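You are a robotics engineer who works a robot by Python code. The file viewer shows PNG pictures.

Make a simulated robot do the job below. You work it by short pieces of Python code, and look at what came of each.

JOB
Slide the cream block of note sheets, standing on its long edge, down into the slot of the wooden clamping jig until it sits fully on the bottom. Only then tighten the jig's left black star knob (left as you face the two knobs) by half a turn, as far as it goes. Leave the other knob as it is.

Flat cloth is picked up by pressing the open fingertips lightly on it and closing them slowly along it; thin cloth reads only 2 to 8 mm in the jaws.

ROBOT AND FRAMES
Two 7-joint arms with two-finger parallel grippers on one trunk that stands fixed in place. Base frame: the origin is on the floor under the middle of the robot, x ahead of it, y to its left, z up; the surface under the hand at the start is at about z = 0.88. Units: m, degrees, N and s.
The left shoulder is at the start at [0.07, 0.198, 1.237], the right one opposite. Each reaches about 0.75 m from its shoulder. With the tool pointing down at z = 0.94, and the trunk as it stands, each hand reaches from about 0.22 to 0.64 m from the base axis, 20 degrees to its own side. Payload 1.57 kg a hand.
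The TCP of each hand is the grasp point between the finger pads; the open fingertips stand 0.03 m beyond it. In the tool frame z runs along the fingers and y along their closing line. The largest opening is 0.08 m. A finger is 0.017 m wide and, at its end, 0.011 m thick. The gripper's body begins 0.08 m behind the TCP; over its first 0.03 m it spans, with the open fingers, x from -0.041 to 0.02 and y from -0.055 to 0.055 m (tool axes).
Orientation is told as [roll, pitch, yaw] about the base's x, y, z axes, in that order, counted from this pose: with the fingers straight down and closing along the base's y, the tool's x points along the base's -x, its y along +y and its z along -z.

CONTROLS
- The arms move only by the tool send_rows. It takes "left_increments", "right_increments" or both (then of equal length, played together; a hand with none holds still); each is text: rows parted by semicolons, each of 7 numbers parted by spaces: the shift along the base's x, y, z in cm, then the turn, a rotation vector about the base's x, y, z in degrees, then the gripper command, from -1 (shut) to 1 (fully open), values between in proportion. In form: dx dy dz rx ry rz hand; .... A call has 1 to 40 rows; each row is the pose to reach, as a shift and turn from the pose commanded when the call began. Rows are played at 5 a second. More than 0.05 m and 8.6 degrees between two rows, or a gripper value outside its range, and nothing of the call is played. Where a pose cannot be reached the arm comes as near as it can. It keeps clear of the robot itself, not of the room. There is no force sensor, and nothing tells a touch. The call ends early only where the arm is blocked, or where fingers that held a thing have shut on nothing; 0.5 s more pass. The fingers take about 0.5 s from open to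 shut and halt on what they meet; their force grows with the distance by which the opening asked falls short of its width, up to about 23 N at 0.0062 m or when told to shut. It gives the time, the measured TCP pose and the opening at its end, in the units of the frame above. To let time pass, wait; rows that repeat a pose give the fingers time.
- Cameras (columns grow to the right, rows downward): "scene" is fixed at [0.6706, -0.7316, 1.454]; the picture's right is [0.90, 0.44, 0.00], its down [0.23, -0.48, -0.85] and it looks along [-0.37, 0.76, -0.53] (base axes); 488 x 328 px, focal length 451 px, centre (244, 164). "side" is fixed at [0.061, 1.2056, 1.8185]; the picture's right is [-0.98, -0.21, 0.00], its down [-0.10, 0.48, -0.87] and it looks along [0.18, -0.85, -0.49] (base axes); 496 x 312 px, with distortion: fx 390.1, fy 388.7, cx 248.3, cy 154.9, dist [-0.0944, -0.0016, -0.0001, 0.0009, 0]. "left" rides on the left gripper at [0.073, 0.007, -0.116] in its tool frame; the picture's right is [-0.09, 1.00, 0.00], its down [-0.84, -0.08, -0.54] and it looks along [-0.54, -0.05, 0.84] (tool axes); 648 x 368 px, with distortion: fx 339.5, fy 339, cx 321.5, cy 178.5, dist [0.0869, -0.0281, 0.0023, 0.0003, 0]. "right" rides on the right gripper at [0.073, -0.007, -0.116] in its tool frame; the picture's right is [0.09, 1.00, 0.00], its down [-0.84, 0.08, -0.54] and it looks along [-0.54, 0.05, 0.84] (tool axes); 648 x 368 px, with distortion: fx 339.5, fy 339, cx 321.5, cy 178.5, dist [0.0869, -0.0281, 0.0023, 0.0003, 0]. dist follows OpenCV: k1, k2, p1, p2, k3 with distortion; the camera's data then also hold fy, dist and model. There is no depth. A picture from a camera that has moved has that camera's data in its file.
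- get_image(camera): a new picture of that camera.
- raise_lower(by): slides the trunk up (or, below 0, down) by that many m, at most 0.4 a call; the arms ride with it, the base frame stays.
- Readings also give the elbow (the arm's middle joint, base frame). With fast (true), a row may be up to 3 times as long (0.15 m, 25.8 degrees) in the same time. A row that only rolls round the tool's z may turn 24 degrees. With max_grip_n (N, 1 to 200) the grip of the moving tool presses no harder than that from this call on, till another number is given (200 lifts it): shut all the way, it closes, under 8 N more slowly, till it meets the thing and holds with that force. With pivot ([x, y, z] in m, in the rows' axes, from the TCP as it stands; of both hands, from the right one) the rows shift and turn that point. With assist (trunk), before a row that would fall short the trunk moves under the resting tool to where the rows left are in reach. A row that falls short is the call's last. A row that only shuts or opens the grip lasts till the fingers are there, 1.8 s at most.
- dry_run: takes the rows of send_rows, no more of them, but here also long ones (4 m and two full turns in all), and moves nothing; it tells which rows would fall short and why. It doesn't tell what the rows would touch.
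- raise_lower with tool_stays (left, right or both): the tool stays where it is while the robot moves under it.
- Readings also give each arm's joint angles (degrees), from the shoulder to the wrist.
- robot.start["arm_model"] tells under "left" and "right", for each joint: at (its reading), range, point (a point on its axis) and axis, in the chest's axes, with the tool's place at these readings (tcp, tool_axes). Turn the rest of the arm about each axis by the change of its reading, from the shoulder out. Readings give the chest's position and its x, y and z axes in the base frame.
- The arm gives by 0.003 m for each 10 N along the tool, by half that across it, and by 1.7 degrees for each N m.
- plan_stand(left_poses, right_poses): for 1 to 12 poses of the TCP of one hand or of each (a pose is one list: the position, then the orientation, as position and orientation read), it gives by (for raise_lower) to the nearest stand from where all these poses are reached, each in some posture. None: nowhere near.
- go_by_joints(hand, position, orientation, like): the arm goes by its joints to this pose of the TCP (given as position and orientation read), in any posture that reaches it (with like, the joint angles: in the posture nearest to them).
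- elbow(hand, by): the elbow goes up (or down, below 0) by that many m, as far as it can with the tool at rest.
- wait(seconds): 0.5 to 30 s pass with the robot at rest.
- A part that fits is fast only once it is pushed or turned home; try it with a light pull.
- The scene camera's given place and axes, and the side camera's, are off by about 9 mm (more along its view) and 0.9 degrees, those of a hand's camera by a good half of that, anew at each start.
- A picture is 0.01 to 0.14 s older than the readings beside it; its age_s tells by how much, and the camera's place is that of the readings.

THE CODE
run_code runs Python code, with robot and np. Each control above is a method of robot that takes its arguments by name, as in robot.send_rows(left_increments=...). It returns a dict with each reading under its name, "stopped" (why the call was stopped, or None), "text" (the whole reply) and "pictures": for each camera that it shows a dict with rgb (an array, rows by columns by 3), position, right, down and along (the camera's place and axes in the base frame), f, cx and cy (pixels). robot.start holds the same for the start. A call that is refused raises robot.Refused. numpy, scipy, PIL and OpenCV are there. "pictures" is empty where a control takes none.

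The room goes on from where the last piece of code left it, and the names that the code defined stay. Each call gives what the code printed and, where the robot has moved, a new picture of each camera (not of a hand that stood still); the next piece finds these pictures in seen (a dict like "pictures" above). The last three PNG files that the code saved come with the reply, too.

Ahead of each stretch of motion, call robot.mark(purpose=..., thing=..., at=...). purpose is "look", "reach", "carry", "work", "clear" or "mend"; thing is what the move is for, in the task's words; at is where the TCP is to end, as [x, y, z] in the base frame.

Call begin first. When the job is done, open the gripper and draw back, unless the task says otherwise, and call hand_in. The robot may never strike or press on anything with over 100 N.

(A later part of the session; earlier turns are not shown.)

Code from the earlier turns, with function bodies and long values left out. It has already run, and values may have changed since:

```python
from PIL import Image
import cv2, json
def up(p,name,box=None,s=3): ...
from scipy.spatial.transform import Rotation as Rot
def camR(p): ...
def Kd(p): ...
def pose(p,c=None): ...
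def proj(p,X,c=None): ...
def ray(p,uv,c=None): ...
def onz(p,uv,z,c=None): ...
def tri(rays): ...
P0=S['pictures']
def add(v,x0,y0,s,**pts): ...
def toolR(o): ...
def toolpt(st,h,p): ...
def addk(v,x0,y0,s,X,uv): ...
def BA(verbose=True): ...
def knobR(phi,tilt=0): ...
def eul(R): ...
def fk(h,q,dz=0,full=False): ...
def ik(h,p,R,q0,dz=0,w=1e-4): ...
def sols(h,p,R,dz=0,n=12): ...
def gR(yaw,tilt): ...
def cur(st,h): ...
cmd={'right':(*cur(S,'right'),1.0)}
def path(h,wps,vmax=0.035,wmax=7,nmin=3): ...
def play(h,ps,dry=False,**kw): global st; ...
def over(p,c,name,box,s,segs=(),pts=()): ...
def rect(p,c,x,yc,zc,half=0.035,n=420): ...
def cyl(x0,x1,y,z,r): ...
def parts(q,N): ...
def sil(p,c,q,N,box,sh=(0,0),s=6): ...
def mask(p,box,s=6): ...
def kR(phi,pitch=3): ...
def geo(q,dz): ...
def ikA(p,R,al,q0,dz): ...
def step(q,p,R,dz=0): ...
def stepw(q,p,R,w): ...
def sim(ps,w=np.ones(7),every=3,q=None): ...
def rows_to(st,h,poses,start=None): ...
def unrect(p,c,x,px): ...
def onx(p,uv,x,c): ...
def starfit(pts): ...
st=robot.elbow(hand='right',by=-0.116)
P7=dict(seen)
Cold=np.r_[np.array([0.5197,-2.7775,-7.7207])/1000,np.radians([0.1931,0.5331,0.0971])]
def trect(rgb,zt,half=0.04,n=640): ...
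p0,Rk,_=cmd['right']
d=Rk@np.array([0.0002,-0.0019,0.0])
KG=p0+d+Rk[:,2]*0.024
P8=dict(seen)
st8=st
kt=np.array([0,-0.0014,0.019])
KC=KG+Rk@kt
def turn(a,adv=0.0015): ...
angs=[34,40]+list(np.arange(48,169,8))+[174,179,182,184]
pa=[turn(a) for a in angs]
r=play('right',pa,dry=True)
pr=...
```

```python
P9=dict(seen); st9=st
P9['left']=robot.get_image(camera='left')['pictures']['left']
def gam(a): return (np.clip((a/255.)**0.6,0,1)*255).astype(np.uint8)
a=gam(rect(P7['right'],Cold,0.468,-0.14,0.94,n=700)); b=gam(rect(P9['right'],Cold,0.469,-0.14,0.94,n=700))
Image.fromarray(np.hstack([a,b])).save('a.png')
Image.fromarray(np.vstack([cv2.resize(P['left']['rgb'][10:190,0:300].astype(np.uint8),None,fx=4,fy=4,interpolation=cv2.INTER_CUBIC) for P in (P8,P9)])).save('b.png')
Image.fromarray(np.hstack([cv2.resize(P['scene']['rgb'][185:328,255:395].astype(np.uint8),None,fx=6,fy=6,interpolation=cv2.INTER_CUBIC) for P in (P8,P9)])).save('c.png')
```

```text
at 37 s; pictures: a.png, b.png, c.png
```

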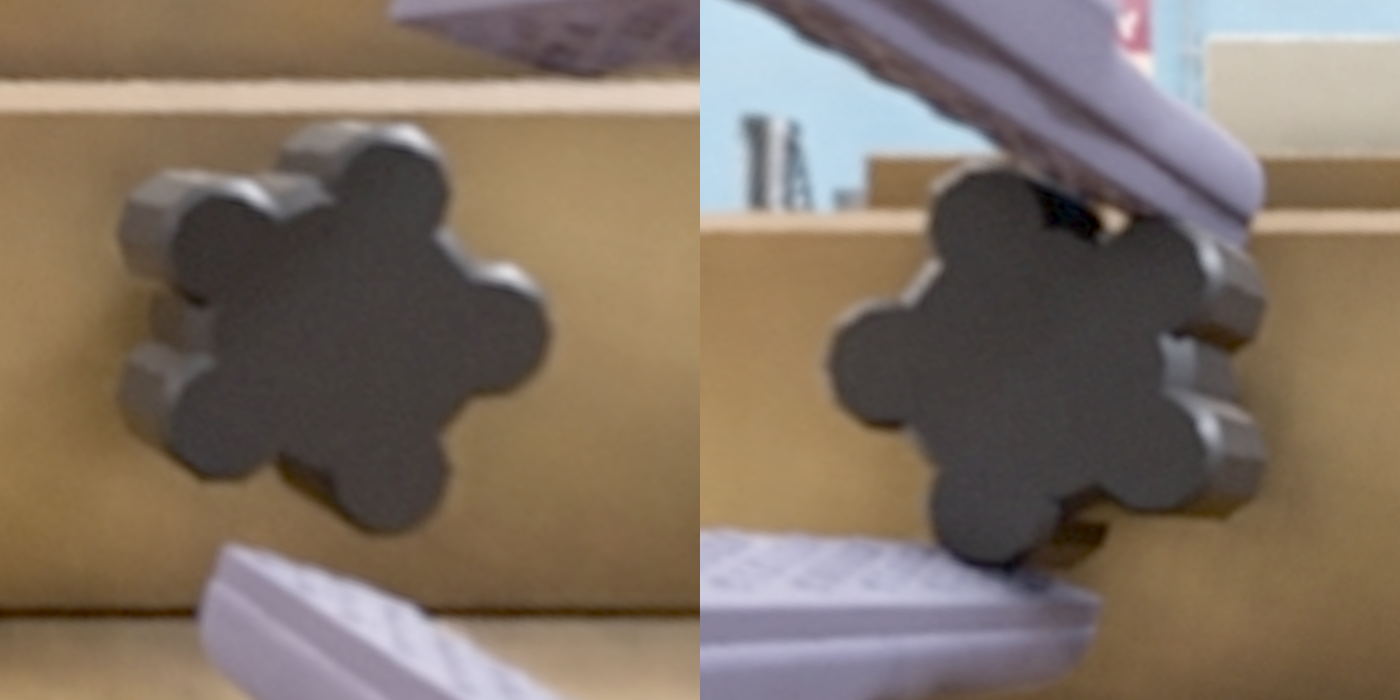

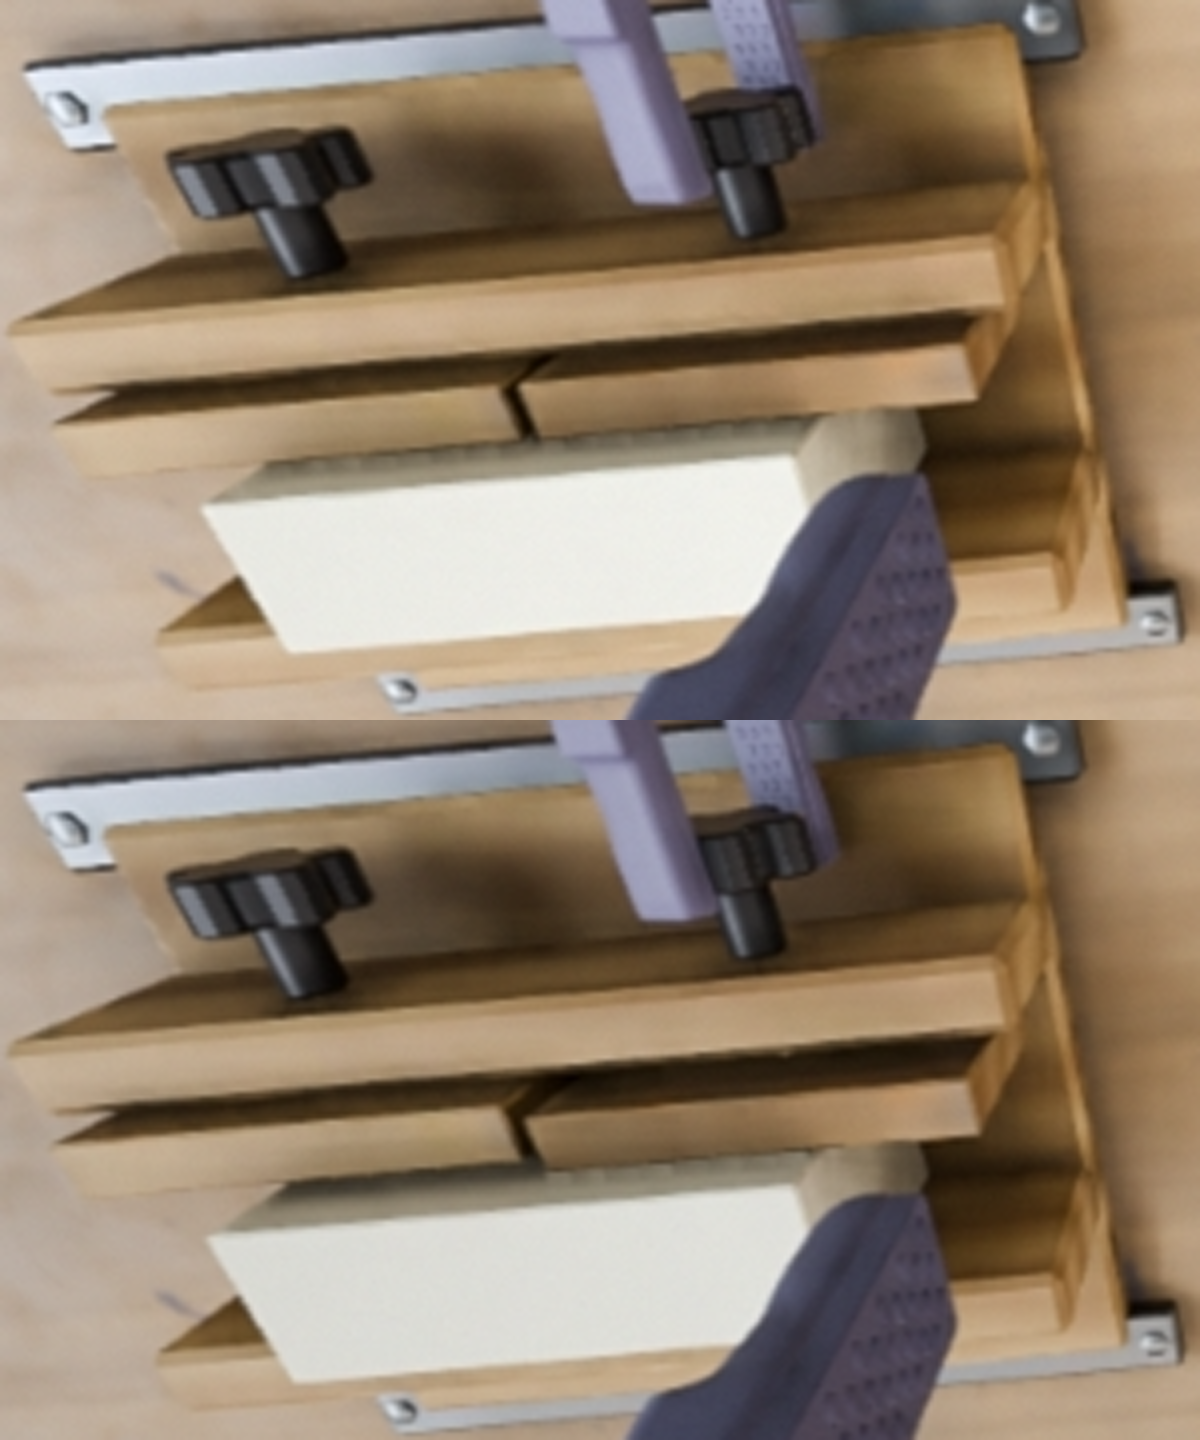

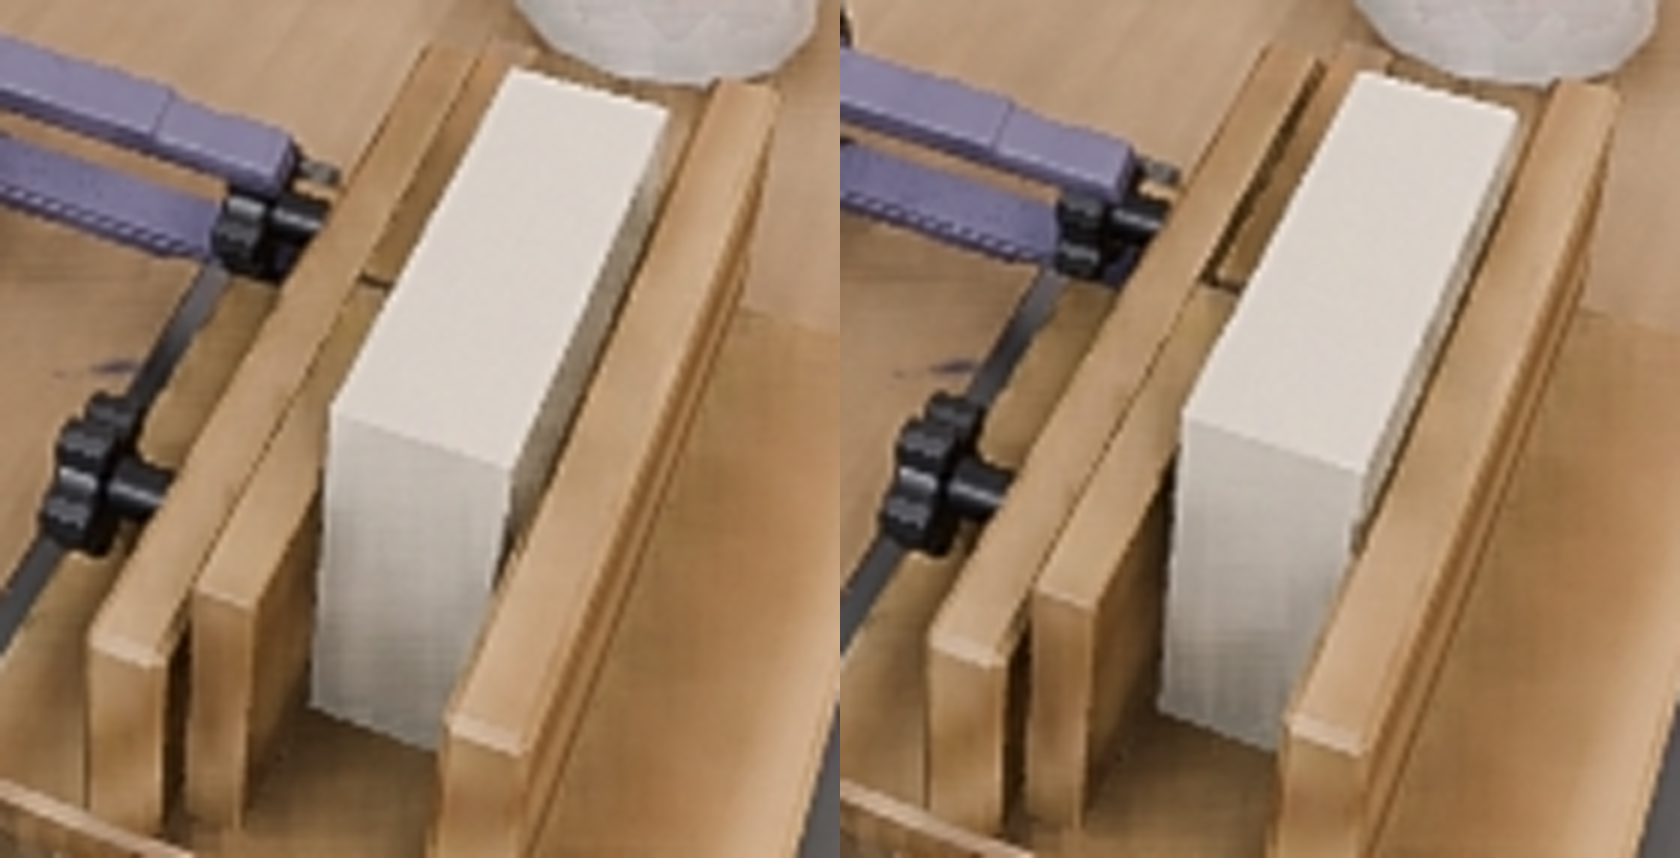

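```python
p0,Re,_=cmd['right']
op=[(p0,Re,0.3)]
cmd['right']=op[0]; END=p0+[-0.075,0,0.035]
pa=path('right',[(p0+[-0.03,0,0.001],Re,0.3),(END,Re,0.3)],vmax=0.018); cmd['right']=(p0,Re,-1)
r=play('right',op+pa,dry=True)
sim(pa,every=2)
if 'every row' in r['text']:
    robot.mark(purpose='clear',thing='left black star knob',at=[float(v) for v in END])
    play('right',op+pa)
    pr=robot.get_image(camera='right')['pictures']['right']; pl=robot.get_image(camera='left')['pictures']['left']
    Image.fromarray(np.hstack([a,gam(rect(pr,Cold,0.468,-0.14,0.94,n=700))])).save('a.png')
    Image.fromarray(np.vstack([cv2.resize(P['rgb'][10:190,0:300].astype(np.uint8),None,fx=4,fy=4,interpolation=cv2.INTER_CUBIC) for P in (P0['left'],pl)])).save('b.png')
```

```text
8 every row is in reach
0 [-33.  -2.  -0. 118. 159.  -3. 131.] 0.0 a 19 tcp [ 0.449 -0.138  0.938] t [ 1.   -0.   -0.03] cam [ 0.33 -0.22  0.92] el [-0.04 -0.19  1.01] end [ 0.24 -0.19  0.96]
2 [-40.  -3.   0. 122. 159.  -6. 130.] 0.0 a 18 tcp [ 0.421 -0.138  0.94 ] t [ 1.   -0.   -0.03] cam [ 0.3  -0.22  0.92] el [-0.07 -0.18  1.03] end [ 0.21 -0.19  0.96]
4 [-47.  -3.   0. 129. 160.  -7. 129.] 0.0 a 17 tcp [ 0.393 -0.138  0.958] t [ 1.   -0.   -0.03] cam [ 0.27 -0.22  0.94] el [-0.1  -0.18  1.05] end [ 0.18 -0.19  0.98]
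6 [-52.  -3.  -0. 134. 161.  -6. 129.] 0.0 a 17 tcp [ 0.38  -0.138  0.973] t [ 1.   -0.   -0.03] cam [ 0.26 -0.22  0.95] el [-0.11 -0.19  1.06] end [ 0.17 -0.19  1.  ]
clock: 39.0
left_position: [0.4757, 0.0082, 1.2165]
left_orientation: [0.1, 0.2, 0.1]
left_grip_width: 0.0798
left_joint angles: [102.9, 11.6, -68.9, 78.5, 98.7, -115.4, 71.3]
left_elbow: [0.31, 0.2233, 1.3015]
right_position: [0.3781, -0.1376, 0.9739]
right_orientation: [-88.1, -22.3, 89.2]
right_grip_width: 0.0524
right_joint angles: [-53.3, -4.6, -1.3, 137.2, 148.6, -5.0, 139.7]
right_elbow: [-0.1105, -0.1762, 1.0647]
right joints allow a turn about the tool's z of: [40.0, -100.0]
trunk travel left (down, up): [-0.811, 0.129]
chest position: [0.0024, 0.0001, 1.2375]
chest axes: [[1.0, 0.0, -0.0016], [0.0, 1.0, 0.0002], [0.0016, -0.0002, 1.0]]
at 39 s; pictures: scene, right, side, a.png, b.png
```

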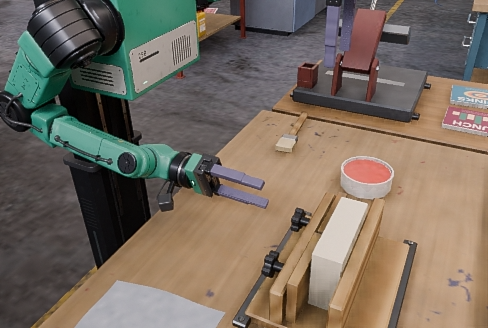

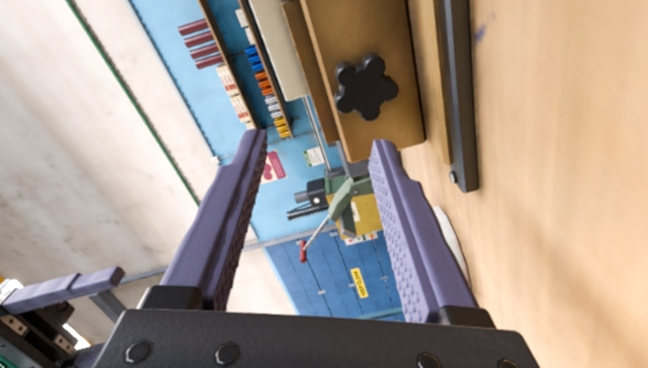

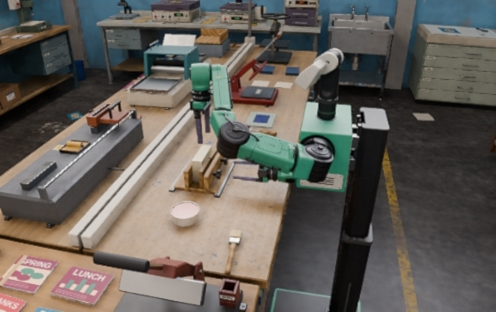

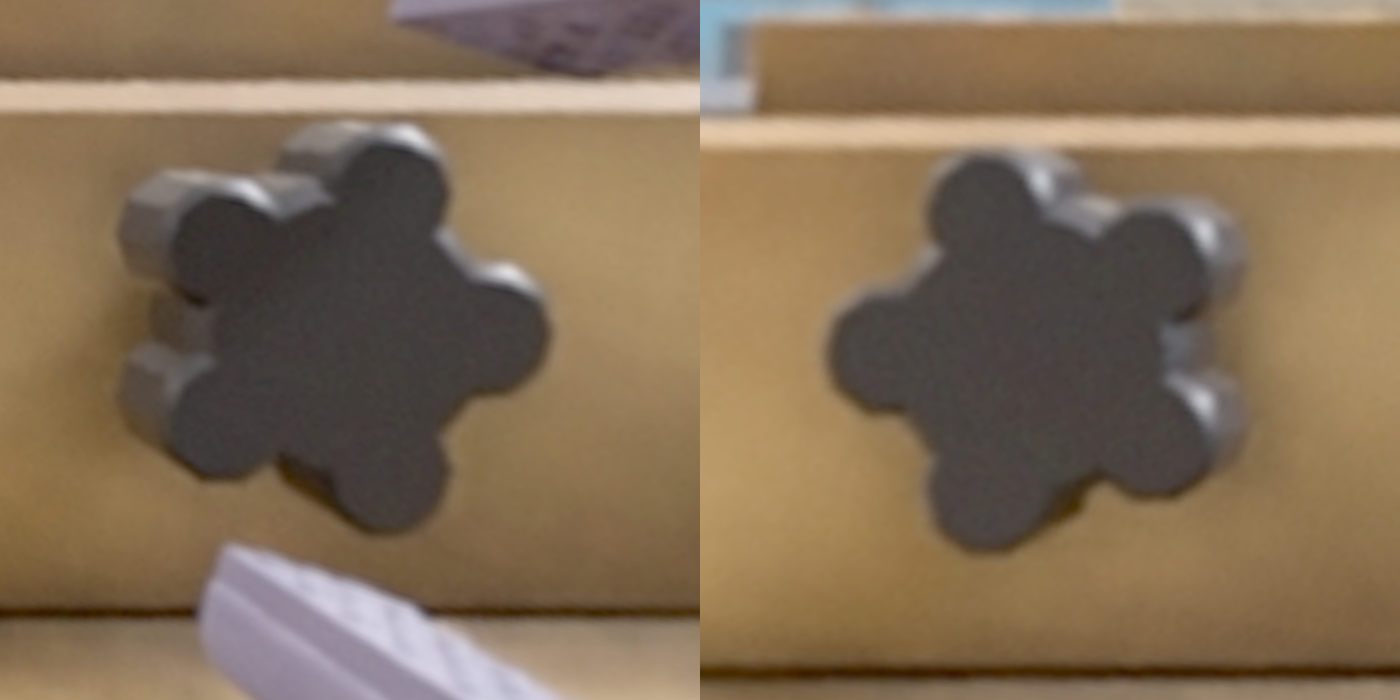

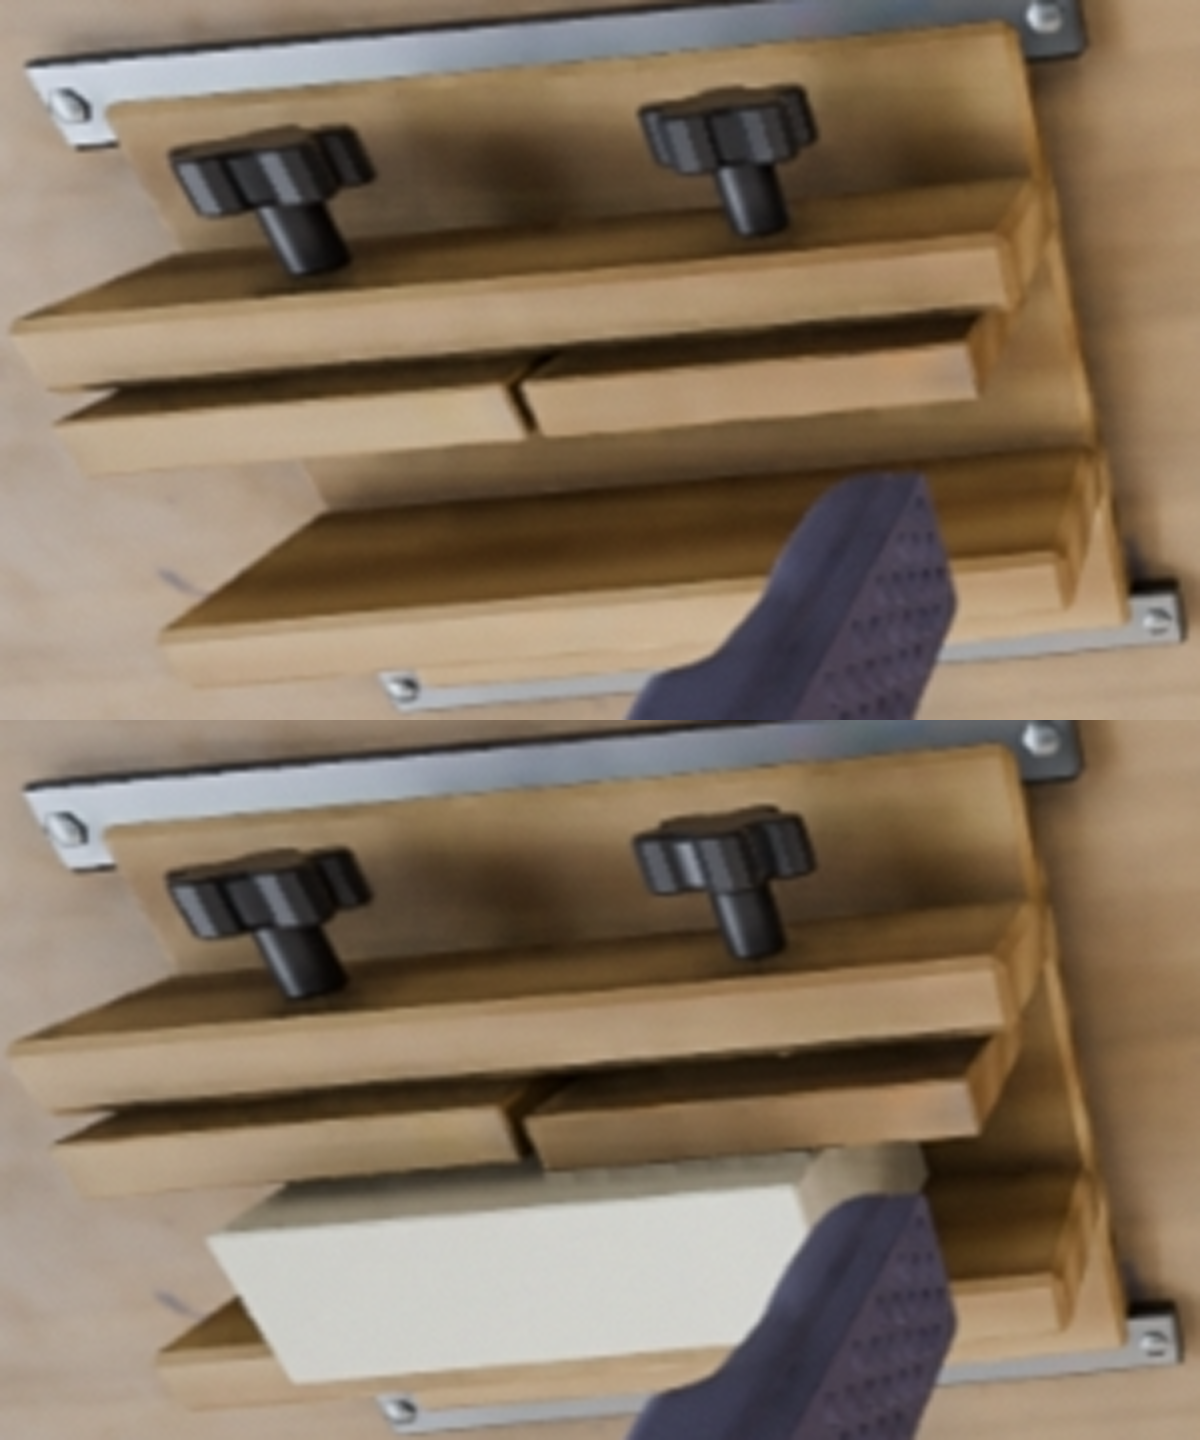

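Request:
hand_in()

```text
Handed in.
```

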